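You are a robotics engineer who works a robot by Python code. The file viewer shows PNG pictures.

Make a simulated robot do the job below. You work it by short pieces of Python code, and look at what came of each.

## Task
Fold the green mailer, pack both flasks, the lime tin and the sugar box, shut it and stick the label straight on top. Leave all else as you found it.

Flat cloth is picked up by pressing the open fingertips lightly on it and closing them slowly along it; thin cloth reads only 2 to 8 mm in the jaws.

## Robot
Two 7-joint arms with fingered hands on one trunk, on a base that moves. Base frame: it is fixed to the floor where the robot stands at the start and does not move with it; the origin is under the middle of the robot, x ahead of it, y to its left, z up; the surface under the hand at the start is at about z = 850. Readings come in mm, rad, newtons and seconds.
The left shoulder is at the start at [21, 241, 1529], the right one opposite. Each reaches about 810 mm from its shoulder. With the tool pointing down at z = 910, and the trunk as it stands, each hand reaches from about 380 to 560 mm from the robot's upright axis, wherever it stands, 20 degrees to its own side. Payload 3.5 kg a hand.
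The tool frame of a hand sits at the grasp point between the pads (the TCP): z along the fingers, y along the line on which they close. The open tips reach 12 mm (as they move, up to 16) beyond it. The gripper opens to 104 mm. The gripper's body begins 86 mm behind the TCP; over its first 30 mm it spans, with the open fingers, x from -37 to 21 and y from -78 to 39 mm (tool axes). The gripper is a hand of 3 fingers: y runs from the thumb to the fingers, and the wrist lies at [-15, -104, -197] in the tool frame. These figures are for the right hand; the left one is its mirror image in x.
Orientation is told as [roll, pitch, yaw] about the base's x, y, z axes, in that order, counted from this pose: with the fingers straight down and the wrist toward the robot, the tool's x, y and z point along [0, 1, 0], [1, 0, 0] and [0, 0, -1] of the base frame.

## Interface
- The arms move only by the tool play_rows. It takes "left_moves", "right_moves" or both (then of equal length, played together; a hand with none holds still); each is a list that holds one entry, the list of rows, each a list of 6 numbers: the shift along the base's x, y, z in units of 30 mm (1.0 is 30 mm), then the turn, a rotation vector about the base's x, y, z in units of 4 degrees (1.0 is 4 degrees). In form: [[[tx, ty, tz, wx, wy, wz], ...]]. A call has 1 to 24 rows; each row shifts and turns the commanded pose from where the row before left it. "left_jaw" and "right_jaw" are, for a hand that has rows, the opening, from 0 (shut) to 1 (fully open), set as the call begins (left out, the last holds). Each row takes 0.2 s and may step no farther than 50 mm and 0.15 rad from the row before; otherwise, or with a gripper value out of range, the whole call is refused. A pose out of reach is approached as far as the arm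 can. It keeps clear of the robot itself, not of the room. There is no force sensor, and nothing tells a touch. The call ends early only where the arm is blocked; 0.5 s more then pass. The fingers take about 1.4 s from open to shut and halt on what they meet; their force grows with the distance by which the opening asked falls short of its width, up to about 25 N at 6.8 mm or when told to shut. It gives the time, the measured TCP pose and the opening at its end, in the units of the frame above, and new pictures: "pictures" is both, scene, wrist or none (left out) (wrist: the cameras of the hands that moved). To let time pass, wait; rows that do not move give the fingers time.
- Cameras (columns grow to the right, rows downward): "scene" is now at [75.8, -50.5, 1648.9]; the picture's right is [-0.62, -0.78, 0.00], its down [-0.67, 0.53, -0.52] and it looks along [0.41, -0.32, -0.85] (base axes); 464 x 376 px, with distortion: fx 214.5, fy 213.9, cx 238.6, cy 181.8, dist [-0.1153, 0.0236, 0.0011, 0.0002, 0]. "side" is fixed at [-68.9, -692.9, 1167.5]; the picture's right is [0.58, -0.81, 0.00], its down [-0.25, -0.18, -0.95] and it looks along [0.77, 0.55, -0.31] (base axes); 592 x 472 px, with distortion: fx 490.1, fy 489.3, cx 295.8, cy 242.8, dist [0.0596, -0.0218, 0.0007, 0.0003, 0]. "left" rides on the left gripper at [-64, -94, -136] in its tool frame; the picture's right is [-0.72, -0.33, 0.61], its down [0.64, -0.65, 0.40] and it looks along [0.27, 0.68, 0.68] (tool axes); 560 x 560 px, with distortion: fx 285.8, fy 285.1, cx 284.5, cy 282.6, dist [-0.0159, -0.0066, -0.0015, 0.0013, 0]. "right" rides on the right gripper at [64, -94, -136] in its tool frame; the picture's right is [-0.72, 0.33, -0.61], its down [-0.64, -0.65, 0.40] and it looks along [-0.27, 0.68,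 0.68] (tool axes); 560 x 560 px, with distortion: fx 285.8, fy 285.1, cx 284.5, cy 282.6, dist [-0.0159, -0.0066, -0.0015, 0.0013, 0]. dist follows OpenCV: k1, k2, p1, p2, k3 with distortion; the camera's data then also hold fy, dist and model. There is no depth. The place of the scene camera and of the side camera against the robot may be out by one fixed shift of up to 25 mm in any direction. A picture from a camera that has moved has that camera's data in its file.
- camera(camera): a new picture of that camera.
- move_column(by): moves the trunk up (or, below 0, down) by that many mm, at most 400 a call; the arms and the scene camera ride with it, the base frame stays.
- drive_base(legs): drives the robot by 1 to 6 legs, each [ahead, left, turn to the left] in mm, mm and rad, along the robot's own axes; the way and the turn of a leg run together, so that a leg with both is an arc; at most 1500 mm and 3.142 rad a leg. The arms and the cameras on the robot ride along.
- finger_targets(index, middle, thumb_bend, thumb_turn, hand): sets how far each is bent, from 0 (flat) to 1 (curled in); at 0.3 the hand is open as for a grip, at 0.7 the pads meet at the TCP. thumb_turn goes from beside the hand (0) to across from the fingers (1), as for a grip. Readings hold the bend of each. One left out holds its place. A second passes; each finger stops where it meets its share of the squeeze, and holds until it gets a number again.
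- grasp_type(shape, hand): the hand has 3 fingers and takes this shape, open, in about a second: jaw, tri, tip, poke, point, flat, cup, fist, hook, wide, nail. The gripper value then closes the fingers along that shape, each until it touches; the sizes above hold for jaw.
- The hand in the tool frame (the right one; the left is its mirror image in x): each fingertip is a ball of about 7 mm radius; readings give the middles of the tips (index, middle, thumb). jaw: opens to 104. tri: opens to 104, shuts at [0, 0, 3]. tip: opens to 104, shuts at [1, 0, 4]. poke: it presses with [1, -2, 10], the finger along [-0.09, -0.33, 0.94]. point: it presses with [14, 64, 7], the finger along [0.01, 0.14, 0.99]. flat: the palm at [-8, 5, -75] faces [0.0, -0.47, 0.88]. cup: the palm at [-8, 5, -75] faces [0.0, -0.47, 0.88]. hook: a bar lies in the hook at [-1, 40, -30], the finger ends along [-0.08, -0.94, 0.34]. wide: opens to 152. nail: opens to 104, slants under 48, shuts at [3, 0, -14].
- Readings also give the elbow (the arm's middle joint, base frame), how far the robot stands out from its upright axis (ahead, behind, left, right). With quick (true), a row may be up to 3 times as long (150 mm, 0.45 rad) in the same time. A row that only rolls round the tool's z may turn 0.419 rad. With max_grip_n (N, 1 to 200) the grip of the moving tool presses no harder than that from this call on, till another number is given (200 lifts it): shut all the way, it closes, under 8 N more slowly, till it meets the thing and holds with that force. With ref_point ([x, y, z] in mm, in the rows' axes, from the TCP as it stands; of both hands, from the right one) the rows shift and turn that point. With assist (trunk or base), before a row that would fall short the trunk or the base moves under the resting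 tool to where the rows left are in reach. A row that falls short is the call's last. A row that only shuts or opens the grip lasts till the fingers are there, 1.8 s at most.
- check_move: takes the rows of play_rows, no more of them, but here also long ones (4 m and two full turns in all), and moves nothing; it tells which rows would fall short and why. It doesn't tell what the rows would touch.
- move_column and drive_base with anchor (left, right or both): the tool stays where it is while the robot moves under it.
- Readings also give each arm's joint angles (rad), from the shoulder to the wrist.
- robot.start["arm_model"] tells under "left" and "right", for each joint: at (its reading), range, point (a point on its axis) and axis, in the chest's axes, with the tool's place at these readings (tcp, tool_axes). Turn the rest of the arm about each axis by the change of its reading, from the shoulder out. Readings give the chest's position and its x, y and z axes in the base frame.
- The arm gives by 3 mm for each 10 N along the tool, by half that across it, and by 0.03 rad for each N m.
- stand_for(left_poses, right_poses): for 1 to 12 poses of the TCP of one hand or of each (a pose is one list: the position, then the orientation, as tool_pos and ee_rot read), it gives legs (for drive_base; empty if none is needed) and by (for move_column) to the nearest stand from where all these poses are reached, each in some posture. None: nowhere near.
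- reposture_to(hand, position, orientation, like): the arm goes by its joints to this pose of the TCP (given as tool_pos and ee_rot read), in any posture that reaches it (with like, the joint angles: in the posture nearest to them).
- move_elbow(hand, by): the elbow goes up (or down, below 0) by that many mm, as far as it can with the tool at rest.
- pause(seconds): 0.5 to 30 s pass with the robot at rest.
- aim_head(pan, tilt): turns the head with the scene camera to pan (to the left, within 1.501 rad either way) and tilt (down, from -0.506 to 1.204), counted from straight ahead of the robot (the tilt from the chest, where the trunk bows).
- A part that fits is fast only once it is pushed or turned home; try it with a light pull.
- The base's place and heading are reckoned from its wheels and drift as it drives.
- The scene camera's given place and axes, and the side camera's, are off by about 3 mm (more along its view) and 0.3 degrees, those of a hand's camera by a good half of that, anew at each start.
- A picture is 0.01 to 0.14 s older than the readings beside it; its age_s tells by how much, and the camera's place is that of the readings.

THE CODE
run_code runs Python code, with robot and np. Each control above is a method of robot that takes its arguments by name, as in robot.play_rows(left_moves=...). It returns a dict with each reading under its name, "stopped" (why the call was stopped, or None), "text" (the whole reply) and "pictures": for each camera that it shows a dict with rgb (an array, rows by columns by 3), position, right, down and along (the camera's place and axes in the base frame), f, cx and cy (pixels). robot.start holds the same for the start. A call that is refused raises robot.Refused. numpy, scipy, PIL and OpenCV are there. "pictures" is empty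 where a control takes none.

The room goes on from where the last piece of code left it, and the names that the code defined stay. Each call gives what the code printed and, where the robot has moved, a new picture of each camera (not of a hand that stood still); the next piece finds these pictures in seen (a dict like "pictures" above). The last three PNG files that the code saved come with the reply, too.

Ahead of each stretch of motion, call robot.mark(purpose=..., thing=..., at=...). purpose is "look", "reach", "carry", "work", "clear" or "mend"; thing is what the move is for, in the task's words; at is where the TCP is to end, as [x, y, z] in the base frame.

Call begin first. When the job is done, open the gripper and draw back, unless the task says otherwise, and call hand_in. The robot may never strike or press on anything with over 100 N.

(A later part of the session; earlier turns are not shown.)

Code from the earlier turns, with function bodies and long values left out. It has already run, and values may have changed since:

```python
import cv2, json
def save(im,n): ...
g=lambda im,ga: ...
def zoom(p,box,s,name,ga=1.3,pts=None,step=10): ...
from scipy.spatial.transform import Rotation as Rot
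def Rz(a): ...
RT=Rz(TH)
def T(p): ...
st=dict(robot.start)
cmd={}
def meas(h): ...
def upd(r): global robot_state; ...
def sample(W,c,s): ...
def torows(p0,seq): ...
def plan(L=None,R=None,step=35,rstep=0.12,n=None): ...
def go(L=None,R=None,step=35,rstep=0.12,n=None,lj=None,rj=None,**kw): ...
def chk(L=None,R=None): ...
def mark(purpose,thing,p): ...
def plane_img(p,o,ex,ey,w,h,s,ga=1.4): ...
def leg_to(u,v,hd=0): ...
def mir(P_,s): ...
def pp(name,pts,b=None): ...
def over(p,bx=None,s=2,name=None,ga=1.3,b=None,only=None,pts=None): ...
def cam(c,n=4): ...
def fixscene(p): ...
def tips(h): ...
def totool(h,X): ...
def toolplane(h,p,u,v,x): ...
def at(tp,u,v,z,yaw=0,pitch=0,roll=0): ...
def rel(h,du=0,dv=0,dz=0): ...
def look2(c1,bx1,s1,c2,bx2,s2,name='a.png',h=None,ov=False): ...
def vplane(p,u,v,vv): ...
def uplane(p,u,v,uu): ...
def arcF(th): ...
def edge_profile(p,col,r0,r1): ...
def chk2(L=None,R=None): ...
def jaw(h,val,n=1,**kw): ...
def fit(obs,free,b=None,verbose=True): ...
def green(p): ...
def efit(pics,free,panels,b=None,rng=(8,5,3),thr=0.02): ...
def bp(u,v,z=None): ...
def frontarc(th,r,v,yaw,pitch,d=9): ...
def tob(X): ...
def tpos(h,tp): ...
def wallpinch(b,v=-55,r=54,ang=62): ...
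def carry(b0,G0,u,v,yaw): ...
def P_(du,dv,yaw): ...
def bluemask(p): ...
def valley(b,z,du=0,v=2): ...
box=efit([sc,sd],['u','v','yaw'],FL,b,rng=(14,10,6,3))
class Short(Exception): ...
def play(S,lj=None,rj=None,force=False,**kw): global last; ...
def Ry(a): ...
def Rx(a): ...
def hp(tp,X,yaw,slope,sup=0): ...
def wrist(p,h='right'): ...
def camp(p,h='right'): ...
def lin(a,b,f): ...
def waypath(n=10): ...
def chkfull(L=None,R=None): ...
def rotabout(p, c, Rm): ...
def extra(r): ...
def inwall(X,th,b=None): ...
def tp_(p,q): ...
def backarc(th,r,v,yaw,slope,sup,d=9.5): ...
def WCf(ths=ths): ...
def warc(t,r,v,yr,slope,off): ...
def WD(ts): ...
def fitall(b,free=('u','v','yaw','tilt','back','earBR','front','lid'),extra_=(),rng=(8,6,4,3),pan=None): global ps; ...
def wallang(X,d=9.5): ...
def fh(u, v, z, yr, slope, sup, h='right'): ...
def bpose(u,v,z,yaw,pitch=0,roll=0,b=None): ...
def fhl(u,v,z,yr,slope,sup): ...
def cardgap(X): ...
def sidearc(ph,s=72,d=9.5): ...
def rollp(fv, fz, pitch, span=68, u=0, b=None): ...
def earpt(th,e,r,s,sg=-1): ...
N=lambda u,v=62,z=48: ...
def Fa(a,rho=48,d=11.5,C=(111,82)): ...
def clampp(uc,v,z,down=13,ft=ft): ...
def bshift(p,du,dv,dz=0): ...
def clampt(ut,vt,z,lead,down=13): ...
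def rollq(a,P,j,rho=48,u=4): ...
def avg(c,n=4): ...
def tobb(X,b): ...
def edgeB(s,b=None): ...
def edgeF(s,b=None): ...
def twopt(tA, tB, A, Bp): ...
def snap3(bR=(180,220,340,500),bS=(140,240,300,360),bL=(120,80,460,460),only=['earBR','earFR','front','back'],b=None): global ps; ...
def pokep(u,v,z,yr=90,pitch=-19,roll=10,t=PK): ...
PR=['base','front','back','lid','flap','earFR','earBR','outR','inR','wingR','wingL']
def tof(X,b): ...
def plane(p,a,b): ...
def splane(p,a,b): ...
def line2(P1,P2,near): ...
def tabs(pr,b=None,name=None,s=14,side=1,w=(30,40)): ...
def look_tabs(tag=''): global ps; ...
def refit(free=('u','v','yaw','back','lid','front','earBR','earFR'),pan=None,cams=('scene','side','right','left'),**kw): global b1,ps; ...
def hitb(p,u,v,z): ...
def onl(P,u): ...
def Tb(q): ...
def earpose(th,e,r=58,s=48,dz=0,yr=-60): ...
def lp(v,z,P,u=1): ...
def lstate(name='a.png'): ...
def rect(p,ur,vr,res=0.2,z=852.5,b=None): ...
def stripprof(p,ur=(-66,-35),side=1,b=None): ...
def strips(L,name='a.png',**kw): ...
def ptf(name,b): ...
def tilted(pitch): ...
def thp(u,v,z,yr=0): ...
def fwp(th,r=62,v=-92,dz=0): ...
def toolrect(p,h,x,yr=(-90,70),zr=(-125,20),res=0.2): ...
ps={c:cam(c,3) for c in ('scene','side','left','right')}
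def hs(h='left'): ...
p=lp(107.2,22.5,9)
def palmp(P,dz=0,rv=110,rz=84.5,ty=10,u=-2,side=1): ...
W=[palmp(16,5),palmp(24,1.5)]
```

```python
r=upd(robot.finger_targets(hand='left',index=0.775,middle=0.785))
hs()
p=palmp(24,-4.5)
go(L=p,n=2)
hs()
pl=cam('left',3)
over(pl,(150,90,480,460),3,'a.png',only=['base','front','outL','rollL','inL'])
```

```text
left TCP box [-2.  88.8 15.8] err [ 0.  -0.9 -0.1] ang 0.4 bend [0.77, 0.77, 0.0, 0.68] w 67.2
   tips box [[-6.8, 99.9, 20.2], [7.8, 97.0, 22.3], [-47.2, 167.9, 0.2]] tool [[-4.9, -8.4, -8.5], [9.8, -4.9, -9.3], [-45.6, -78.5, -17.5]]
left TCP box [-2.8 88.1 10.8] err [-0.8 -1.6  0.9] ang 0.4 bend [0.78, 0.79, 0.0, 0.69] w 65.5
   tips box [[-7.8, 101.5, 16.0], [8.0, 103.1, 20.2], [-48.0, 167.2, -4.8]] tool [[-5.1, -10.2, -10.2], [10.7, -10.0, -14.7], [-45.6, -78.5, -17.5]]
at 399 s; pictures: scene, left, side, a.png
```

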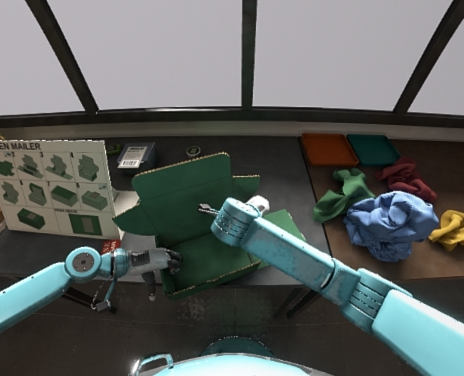

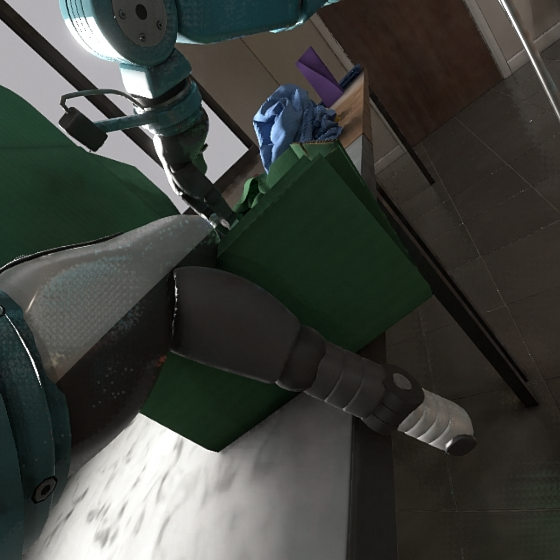

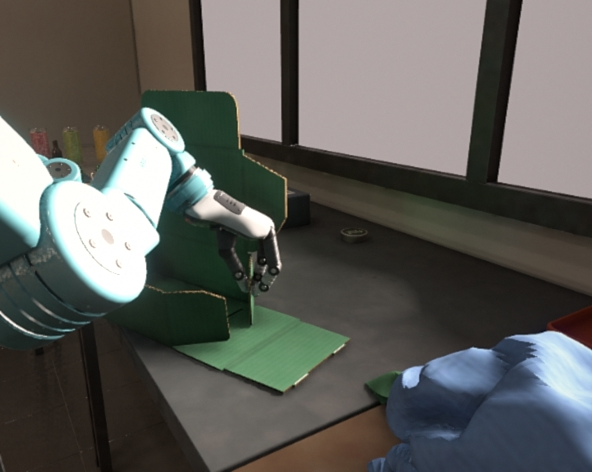

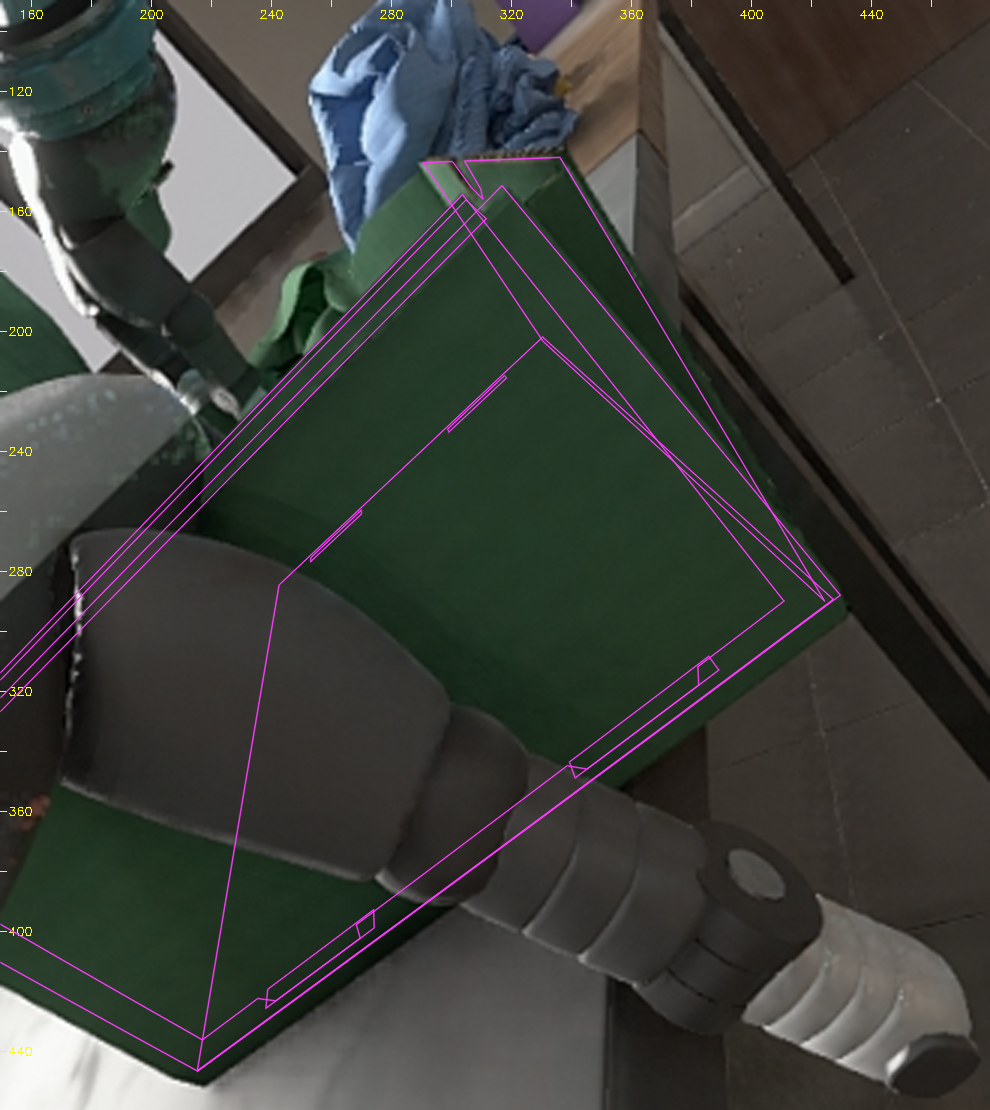

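```python
old=dict(box)
b_=refit(free=('u','v','yaw','front','back','lid','roll','outL'),pan=PR+['outL'],cams=('scene','side','right','left'))
print({k:round(float(v),1) for k,v in box.items()})
hs();hs('right')
pl=ps['left']
print('cam',tobb(T(pl['position']),box).round(1))
zoom(pl,(150,130,350,330),5,'a.png',ga=2.0)
over(pl,(150,90,480,460),3,'b.png',only=['base','front','outL','rollL','inL'],ga=1.8)
zoom(ps['scene'],(130,220,210,310),10,'c.png',ga=1.8)
```

```text
{'u': np.float64(-159.3), 'v': np.float64(126.8), 'yaw': np.float64(20.9), 'back': np.float64(83.2), 'lid': np.float64(11.4), 'roll': np.float64(-0.6)} n [291, 233] med 0.74
{'u': np.float64(-159.4), 'v': np.float64(129.2), 'yaw': np.float64(21.1), 'front': np.float64(83.1), 'back': np.float64(85.2), 'lid': np.float64(8.8), 'roll': np.float64(-0.1), 'outL': np.float64(88.8)} n [270, 179, 51, 72] med 0.53
{'u': -159.4, 'v': 129.2, 'yaw': 21.1, 'z': 852.5, 'front': 83.1, 'back': 85.2, 'lid': 8.8, 'flap': 0.0, 'earFL': 90.0, 'earBL': 90.0, 'outL': 88.8, 'rollL': 65.0, 'inL': 117.0, 'wingL': 0.0, 'earFR': 39.4, 'earBR': 62.3, 'outR': 0.0, 'rollR': 0.0, 'inR': 0.0, 'wingR': 0.0, 'roll': -0.1, 'pitch': 0.0}
left TCP box [-3.3 85.9 10.8] err [-0.8 -1.6  0.9] ang 0.4 bend [0.78, 0.79, 0.0, 0.69] w 65.5
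   tips box [[-8.3, 99.4, 16.0], [7.5, 100.9, 20.2], [-48.6, 165.0, -4.8]] tool [[-5.1, -10.2, -10.2], [10.7, -10.0, -14.7], [-45.6, -78.5, -17.5]]
right TCP box [  37.4 -146.    54.8] err [ 1.3 -1.5  1.2] ang 0.1 bend [0.7, 0.7, 0.7, 1.0] w 0.1
   tips box [[45.6, -144.8, 51.2], [31.8, -156.9, 49.8], [33.6, -139.9, 51.6]] tool [[7.2, 2.9, 4.5], [-10.9, 6.3, 4.3], [-0.5, -7.4, 2.8]]
cam [-66.8 227.4  96.3]
at 399 s; pictures: a.png, b.png, c.png
```

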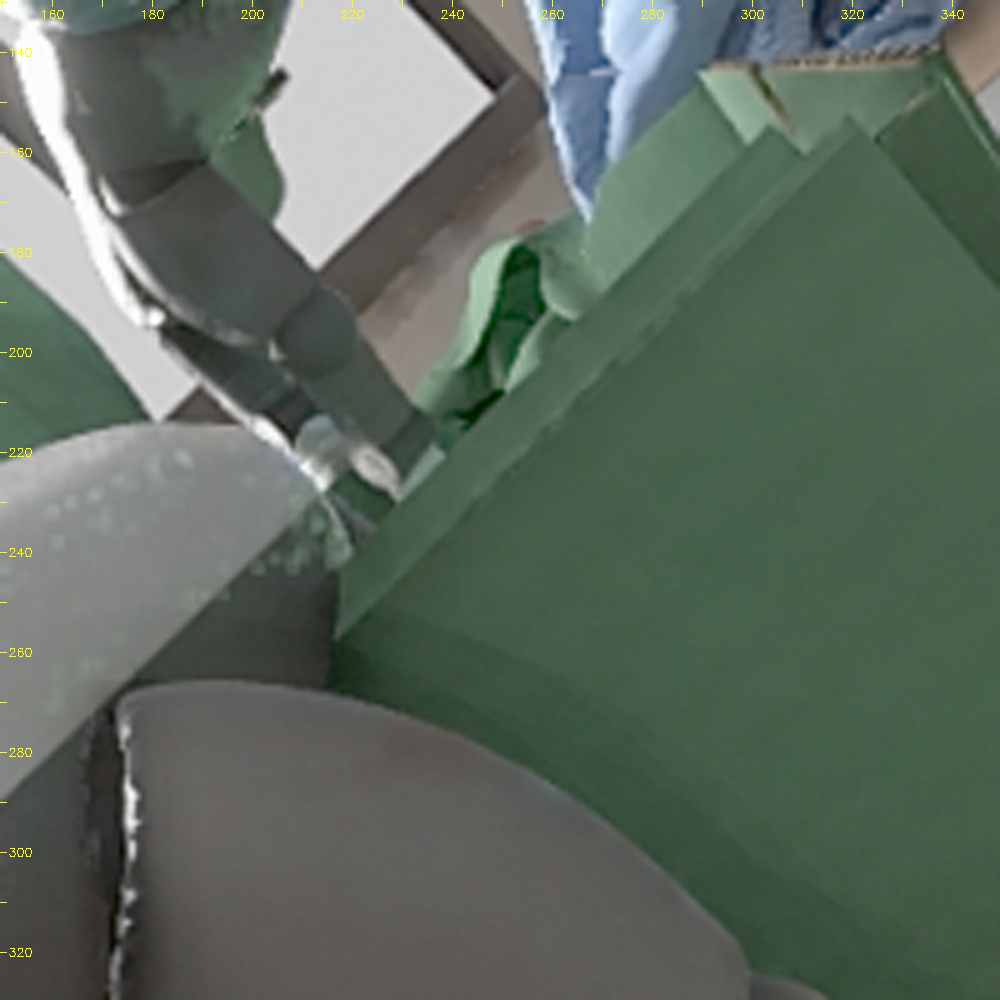

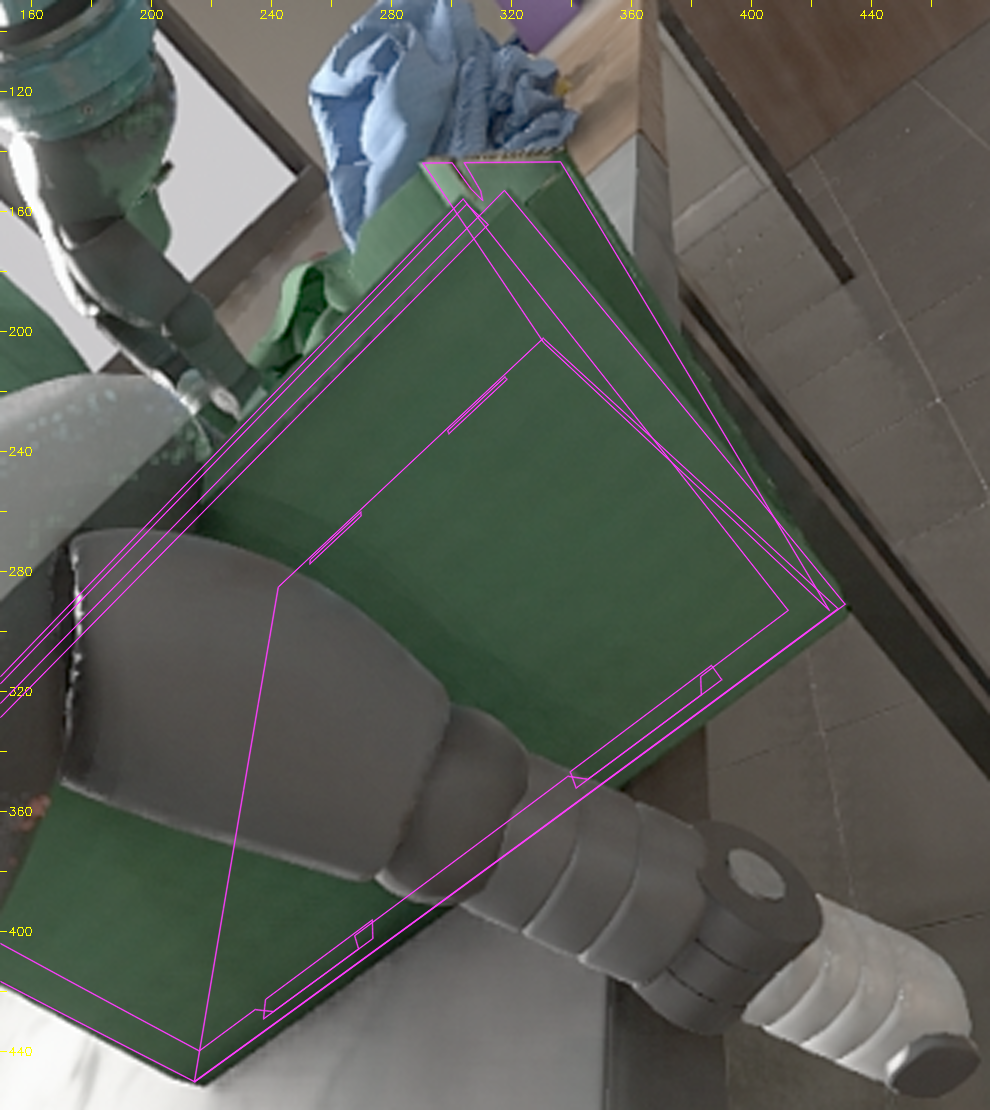

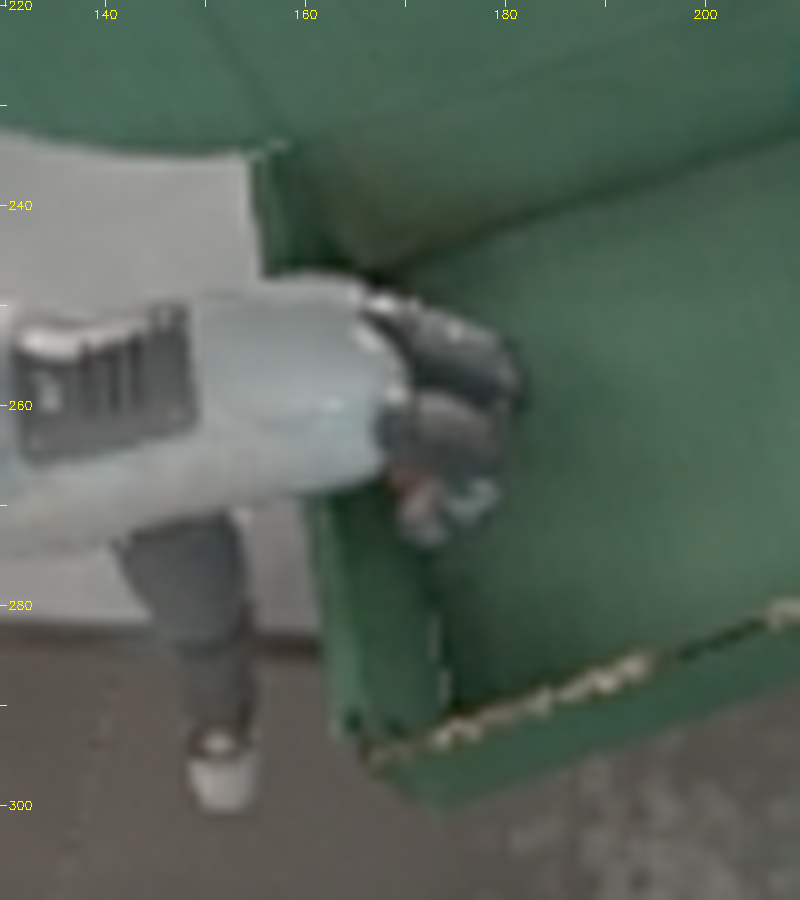

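```python
p=bshift(cmd['left'],0,0.5,-6)
go(L=p,n=2)
hs()
pl=cam('left',3)
zoom(pl,(150,130,350,330),5,'a.png',ga=2.0)
zoom(cam('scene',4),(130,220,210,310),10,'c.png',ga=1.8)
```

```text
left TCP box [-3.4 86.4  7.9] err [-0.9 -1.6  4. ] ang 0.8 bend [0.77, 0.78, 0.0, 0.68] w 68.0
   tips box [[-8.4, 95.2, 12.6], [6.0, 97.0, 15.6], [-48.7, 165.6, -7.1]] tool [[-5.0, -6.2, -7.8], [9.4, -6.7, -11.3], [-45.6, -78.5, -17.5]]
at 400 s; pictures: scene, side, a.png, c.png
```

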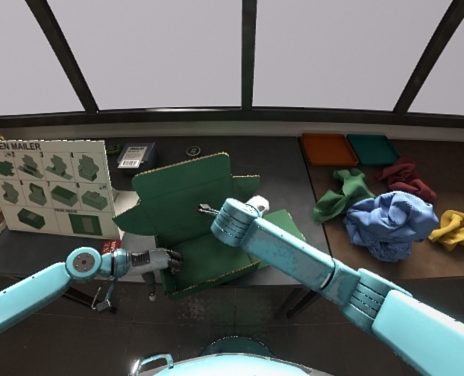

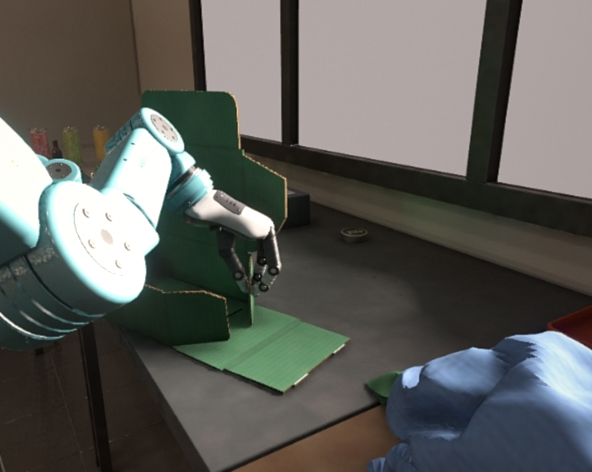

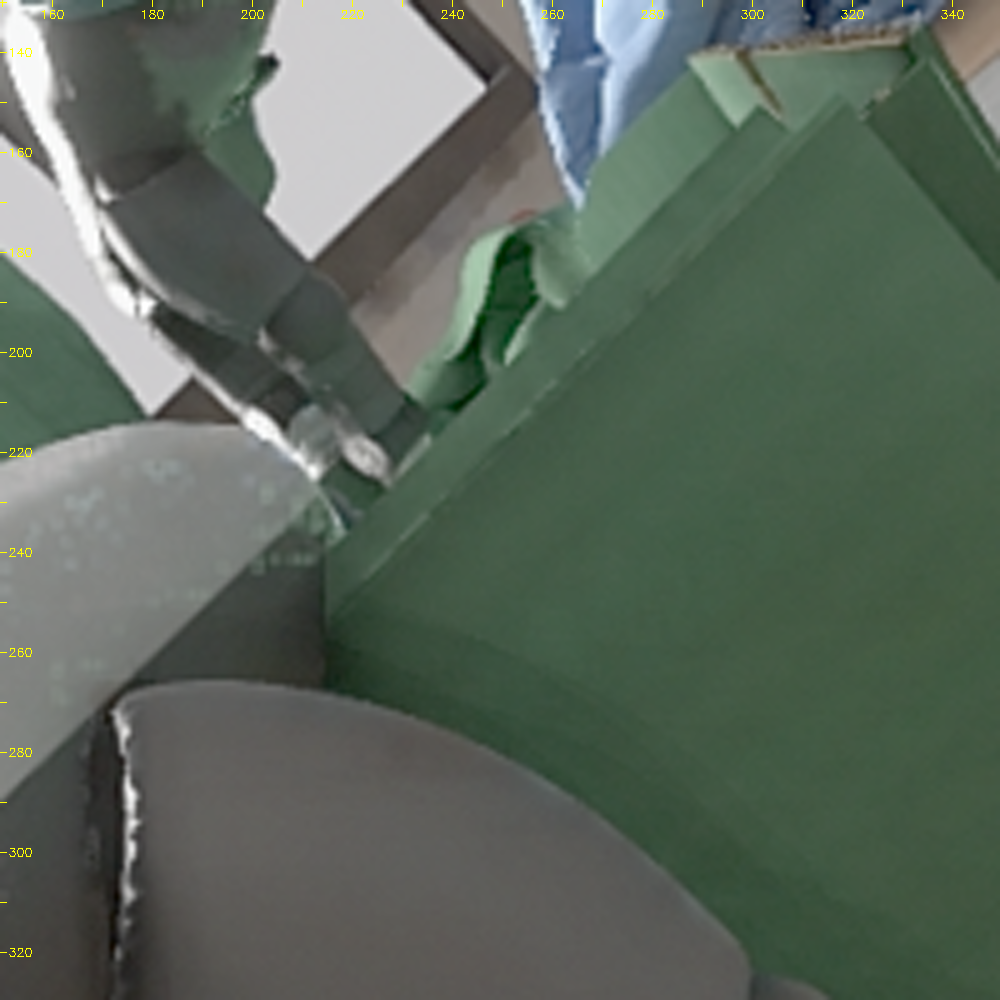

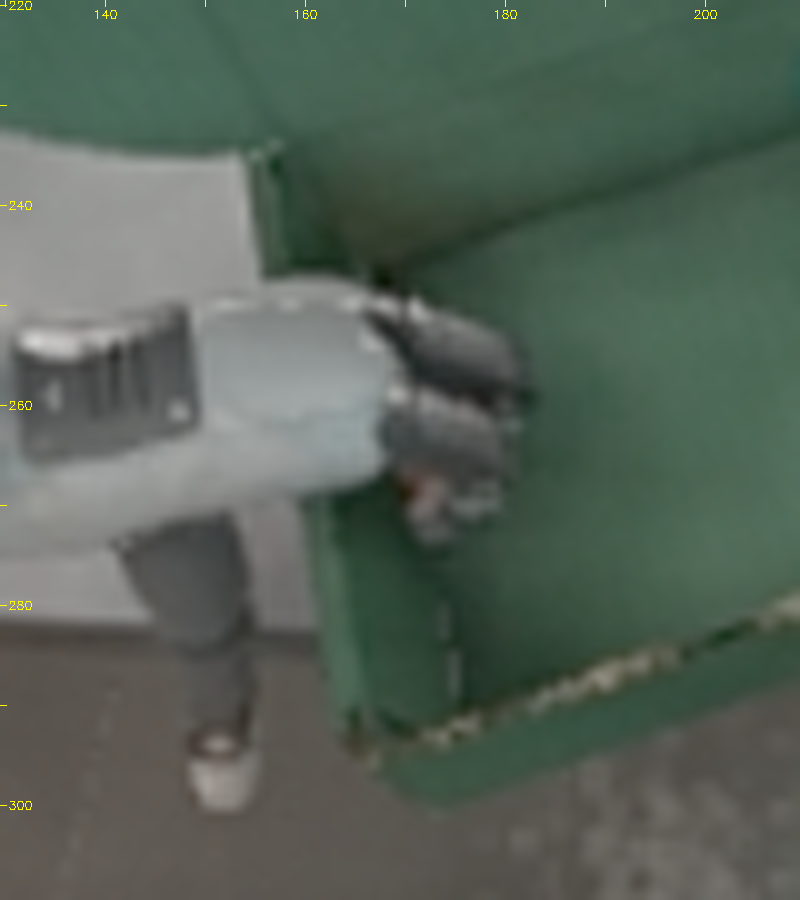

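```python
pl0=pl
p=bshift(cmd['left'],0,0,-4.5)
go(L=p,n=2,max_grip_n=18)
hs()
pl1=cam('left',3);s1=cam('scene',4)
print('z before sweep',tobb(T(meas('left')[0]),box).round(2))
a=zoom(pl1,(200,130,340,270),5,None,ga=2.0);b=zoom(s1,(140,235,200,305),10,None,ga=1.8)
save(np.hstack([a,b]),'a.png')
```

```text
left TCP box [-2.5 86.8  6.3] err [ 0.  -1.2  6.9] ang 0.9 bend [0.77, 0.78, 0.0, 0.68] w 67.9
   tips box [[-7.5, 96.6, 9.8], [7.8, 98.8, 14.4], [-48.2, 165.8, -8.6]] tool [[-5.0, -7.6, -7.1], [10.3, -7.9, -12.1], [-45.6, -78.5, -17.5]]
z before sweep [-2.49 86.81  6.3 ]
at 401 s; pictures: scene, side, a.png
```

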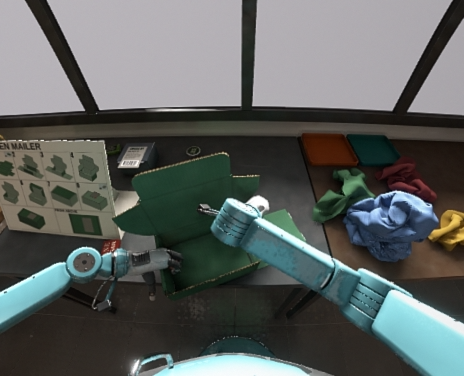

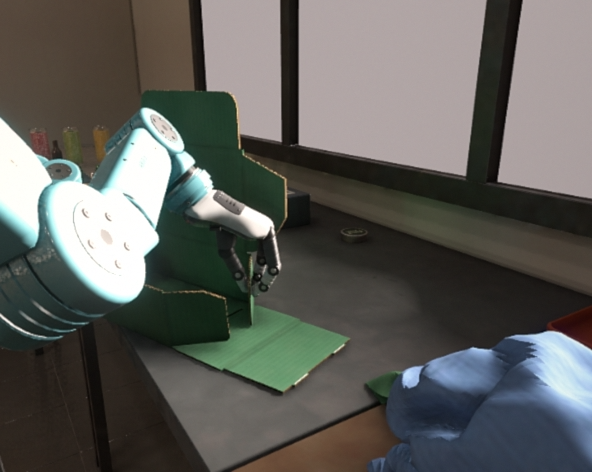

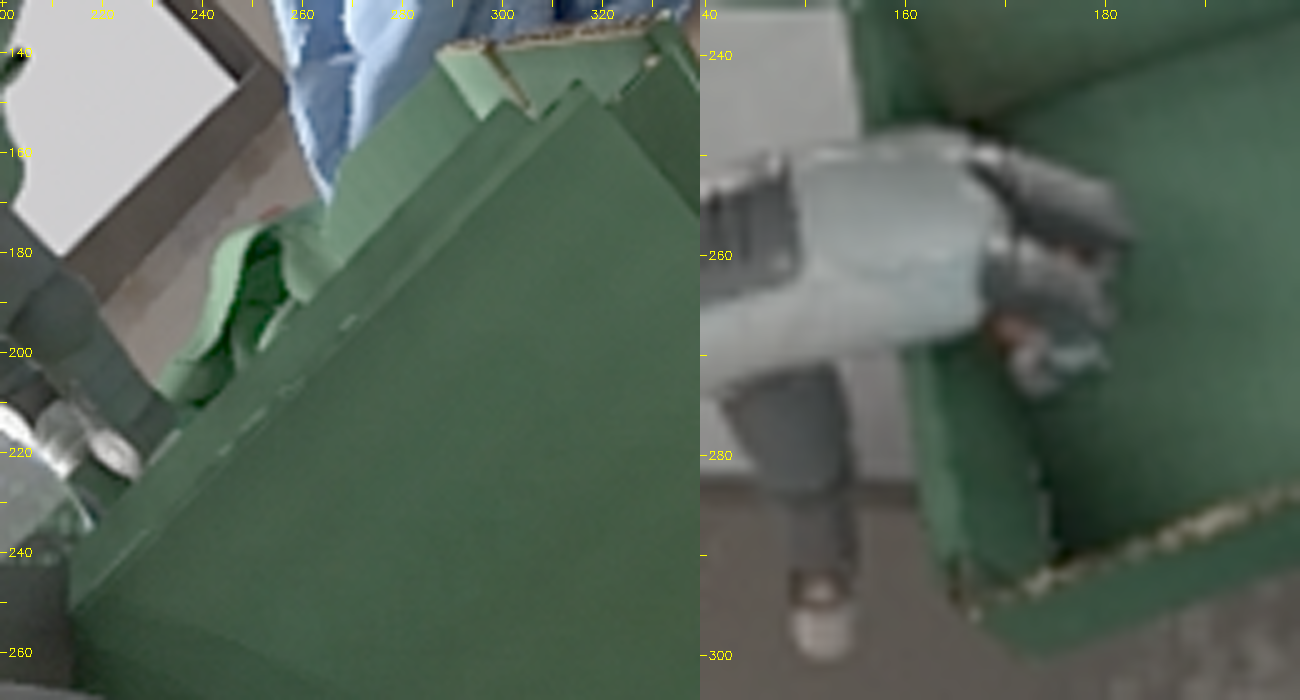

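```python
r=upd(robot.finger_targets(hand='left',index=0.84,middle=0.84))
hs()
pl2=cam('left',3);s2=cam('scene',4)
a=zoom(pl2,(200,130,340,270),5,None,ga=2.0);b=zoom(s2,(140,235,200,305),10,None,ga=1.8)
save(np.hstack([a,b]),'a.png')
```

```text
left TCP box [-3.  85.2  6.9] err [-0.5 -2.8  7.5] ang 0.3 bend [0.79, 0.8, 0.0, 0.68] w 64.6
   tips box [[-7.7, 100.2, 14.2], [7.1, 101.1, 17.5], [-48.5, 164.1, -8.7]] tool [[-4.7, -10.8, -12.7], [10.1, -10.3, -16.1], [-45.6, -78.5, -17.5]]
at 402 s; pictures: scene, left, side, a.png
```

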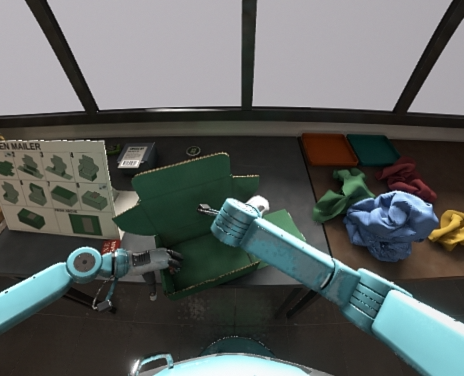

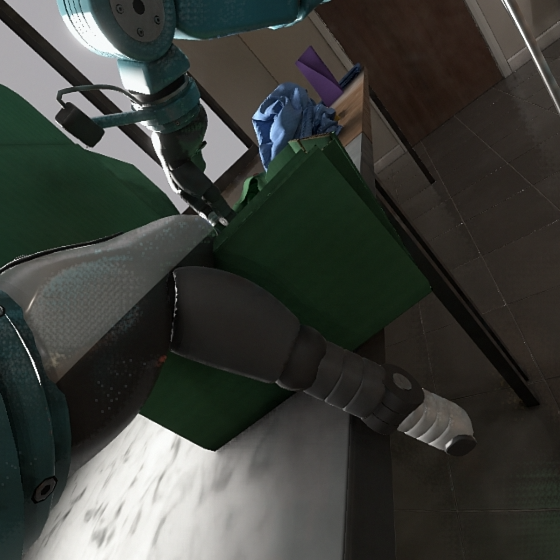

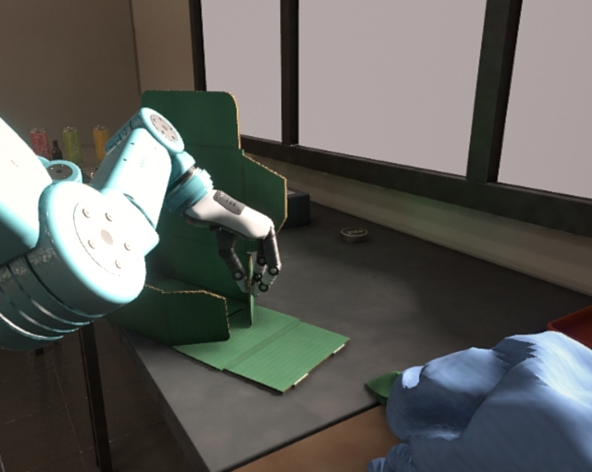

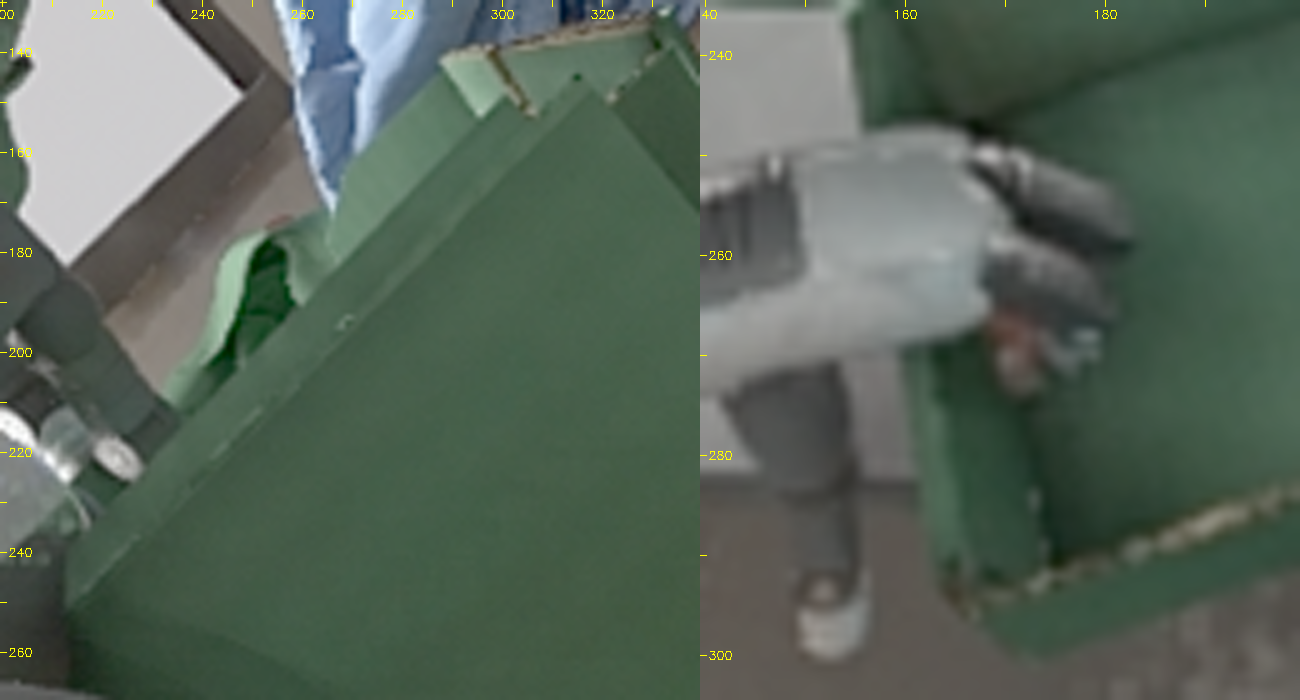

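```python
MT=np.array([-11,6.5,4.])
def sidepush(u,v=86,z=65,yr=75,roll=-25):
    p,Rm=bpose(u,v,851.5+z,yr,0,roll);return p-Rm@MT,Rm
c0=cmd['right']
W1=[bshift(c0,0,0,3),bshift(c0,0,0,4),bshift(c0,-6,0,30)]
W2=[bshift(c0,-25,8,58),bpose(-50,-40,851.5+115,5,0,-8),sidepush(-108,70,105,65,-22),sidepush(-102,86,65)]
S=plan(R=W1+W2,step=30,rstep=0.13)
print(len(S['right']),chkfull(R=S['right'][:24]))
for w in W2+[sidepush(-82)]: print(tobb(T(w[0]),box).round(),wrist(w).round(),tobb(camp(w,'right'),box).round())
print('left wrist',wrist(cmd['left'],'left').round(),'cam',camp(cmd['left'],'left').round())
```

```text
21 right hand would fall short: row 14, 15, 16, 17, 18, 19, 20 (row 14: the arm would meet the robot's body; short by 16.0 mm and 0.122 rad; the last pose is in reach with the trunk moved by 100.0 mm; with assist the robot looks for a place from which the rows are in reach)
[  11. -137.  112.] [-211.   50. 1152.] [  3. -23. 248.]
[-50. -40. 115.] [-291.   39. 1164.] [-151.   34.  241.]
[-121.   69.  105.] [-364.   50. 1144.] [-261.   30.  207.]
[-115.   83.   64.] [-355.   54. 1100.] [-251.   22.  160.]
[-95.  83.  64.] [-336.   61. 1100.] [-231.   22.  160.]
left wrist [-243.  379.  989.] cam [-304.  319.  937.]
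at 402 s; pictures: scene, side
```

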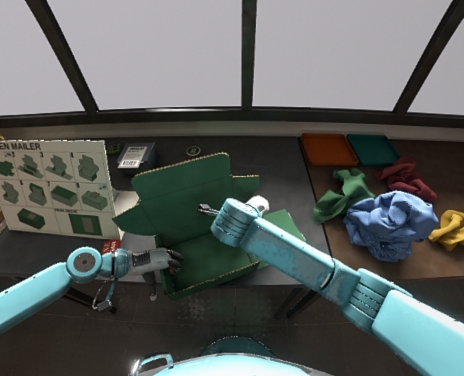

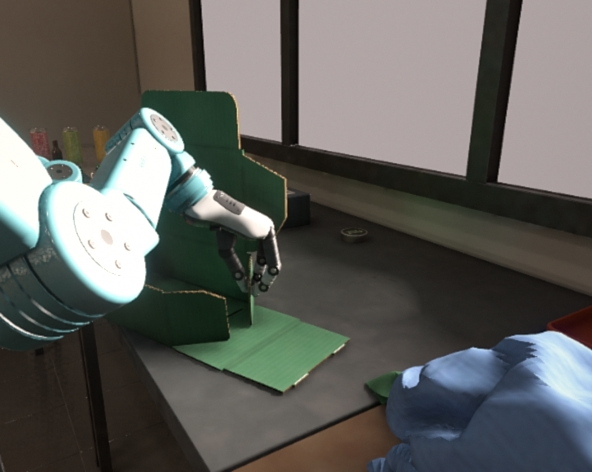

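```python
def sidepush(u,v=86,z=67,yr=80,roll=-10,pitch=-15):
    p,Rm=bpose(u,v,851.5+z,yr,pitch,roll);return p-Rm@MT,Rm
for yr,ro,pi in[(80,-10,-15),(90,-12,-15),(90,-15,-25),(70,-10,0),(95,-18,-20)]:
    W2=[bshift(c0,-25,8,58),bpose(-35,-50,851.5+115,15,-5,0),sidepush(-104,62,104,yr-10,ro/2,pi),sidepush(-100,86,67,yr,ro,pi),sidepush(-82,86,67,yr,ro,pi)]
    S=plan(R=W1+W2,step=32,rstep=0.14)
    print(yr,ro,pi,len(S['right']),chkfull(R=S['right'][:24]),wrist(W2[-2]).round(),camp(W2[-2],'right').round())
```

```text
80 -10 -15 21 every row is in reach [-284.   12. 1082.] [-355.   28. 1013.]
90 -12 -15 22 every row is in reach [-262.   13. 1081.] [-333.   17. 1010.]
90 -15 -25 22 every row is in reach [-263.  -14. 1049.] [-335.    4.  981.]
70 -10 0 19 right hand would fall short: row 14, 15, 16, 17 (row 14: the arm would meet the robot's body; short by 3.0 mm and 0.017 rad; another posture of the arm reaches the last pose; with assist the robot looks for a place from which the rows are in reach) [-312.   62. 1117.] [-380.   71. 1043.]
95 -18 -20 23 every row is in reach [-261.   -5. 1062.] [-328.    4.  987.]
at 402 s; pictures: scene, side
```

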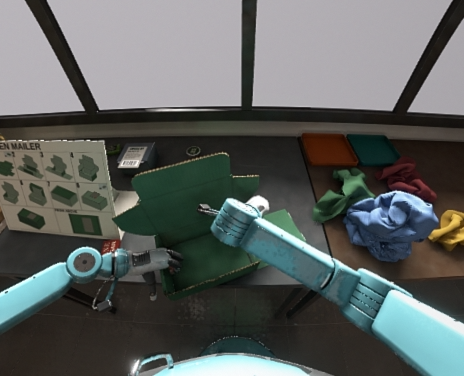

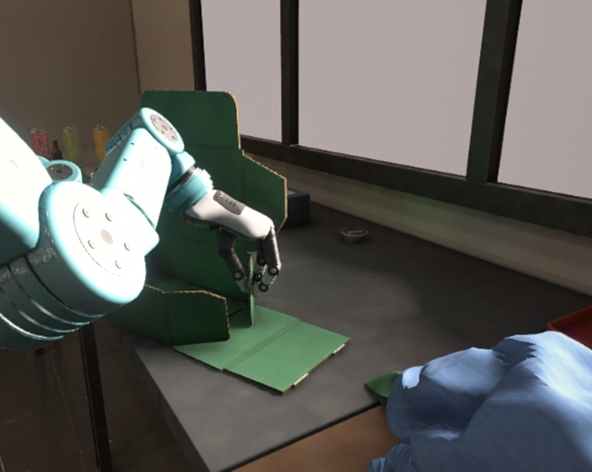

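```python
mid=bpose(-40,-15,851.5+118,45,-8,-2)
mark('reach','front wall of the green mailer',sidepush(-100))
S=plan(R=[bshift(c0,0,0,3),bshift(c0,-5,0,28),bshift(c0,-25,8,58),mid],step=28,rstep=0.14)
S['right']=[bshift(c0,0,0,2),bshift(c0,0,0,3)]+S['right']
play(S,rj=0.25)
hs()
b_=refit(free=('u','v','yaw','front','back','lid'),pan=PR+['outL'],cams=('scene','side','right','left'))
pr=ps['right']
save(cv2.resize(g(pr['rgb'],1.6),None,fx=2,fy=2,interpolation=cv2.INTER_CUBIC),'a.png')
a=zoom(ps['left'],(200,130,340,270),5,None,ga=2.0);b=zoom(ps['scene'],(140,235,200,305),10,None,ga=1.8)
save(np.hstack([a,b]),'b.png')
```

```text
left TCP box [-2.9 86.6  6.7] err [-0.4 -1.4  7.3] ang 0.2 bend [0.8, 0.81, 0.0, 0.68] w 63.0
   tips box [[-8.3, 103.5, 14.4], [5.7, 104.4, 18.4], [-48.4, 165.5, -9.1]] tool [[-5.4, -12.3, -13.9], [8.6, -11.6, -17.9], [-45.6, -78.5, -17.5]]
{'u': np.float64(-160.7), 'v': np.float64(132.3), 'yaw': np.float64(21.7), 'back': np.float64(81.7), 'lid': np.float64(3.6)} n [270, 246] med 0.54
{'u': np.float64(-161.0), 'v': np.float64(133.2), 'yaw': np.float64(21.7), 'front': np.float64(83.3), 'back': np.float64(80.6), 'lid': np.float64(4.6)} n [251, 220, 175, 104] med 0.51
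at 406 s; pictures: scene, right, side, a.png, b.png
```

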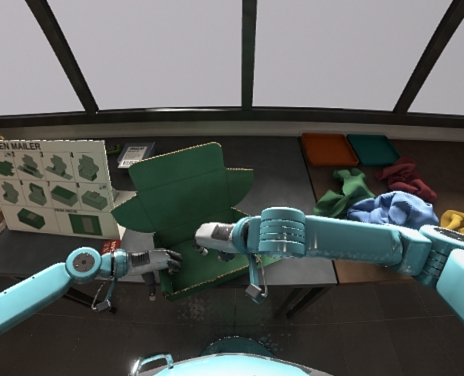

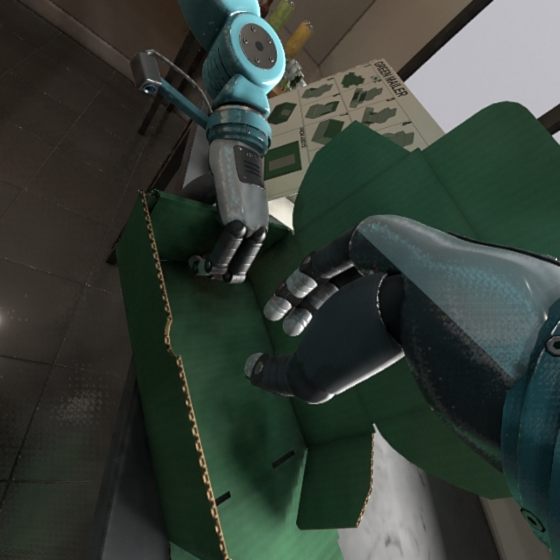

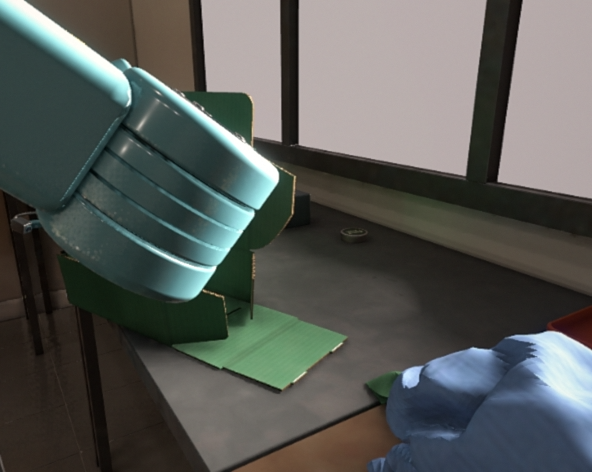

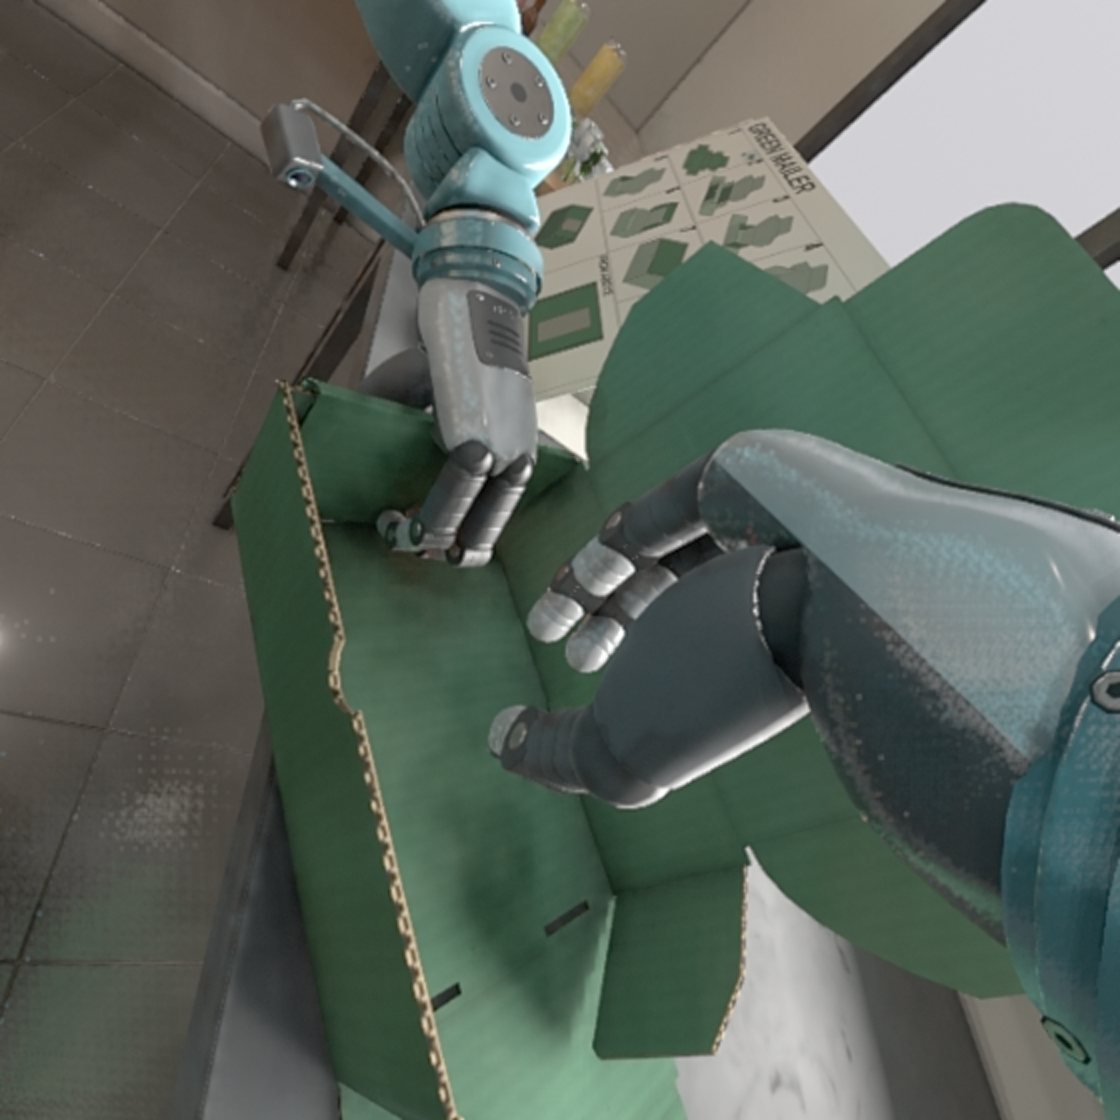

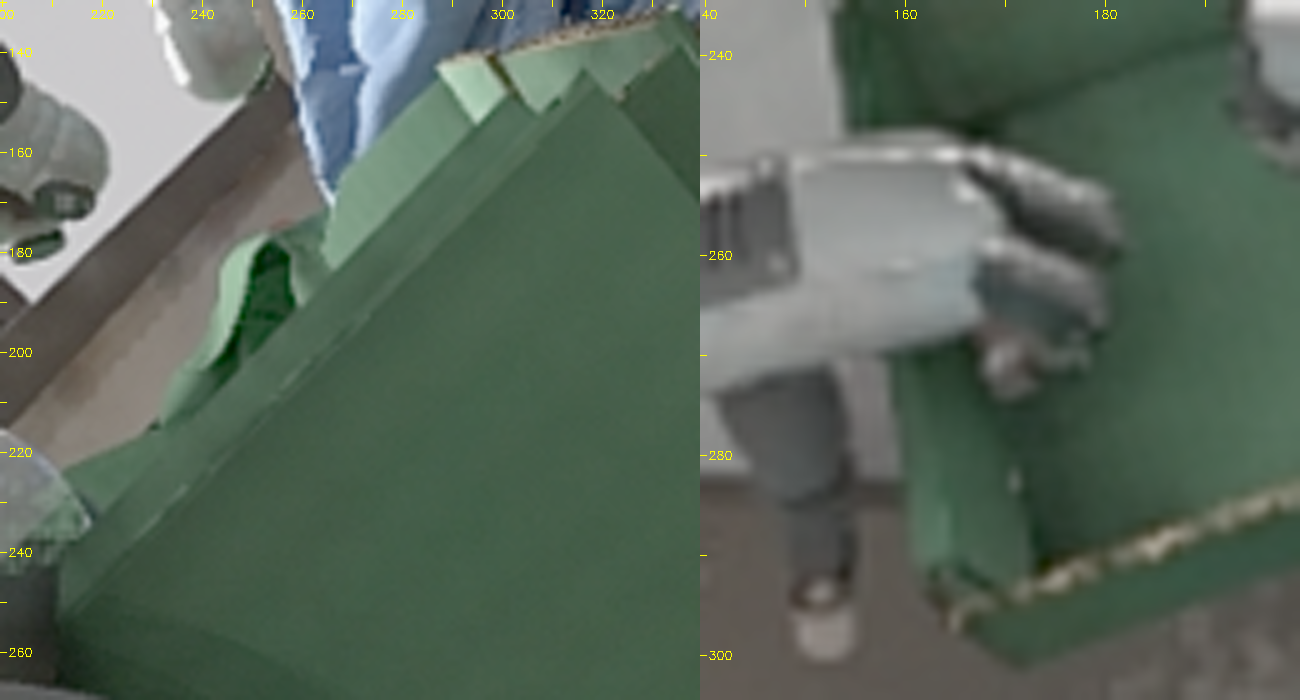

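```python
hs()
pr=cam('right',8)
print(tobb(T(pr['position']),box).round())
a=zoom(pr,(135,180,225,290),10,'a.png',ga=2.4)
a=over(pr,(135,180,225,290),10,'b.png',ga=2.4,only=['base','front','outL','rollL','inL'])
a=zoom(pr,(235,195,315,285),10,'c.png',ga=2.4)
```

```text
left TCP box [-2.  82.3  6.7] err [-0.4 -1.4  7.3] ang 0.2 bend [0.8, 0.81, 0.0, 0.68] w 63.0
   tips box [[-7.2, 99.2, 14.4], [6.8, 100.1, 18.4], [-46.7, 161.7, -9.1]] tool [[-5.4, -12.3, -13.9], [8.6, -11.6, -17.9], [-45.6, -78.5, -17.5]]
[-169.  -47.  234.]
at 406 s; pictures: a.png, b.png, c.png
```

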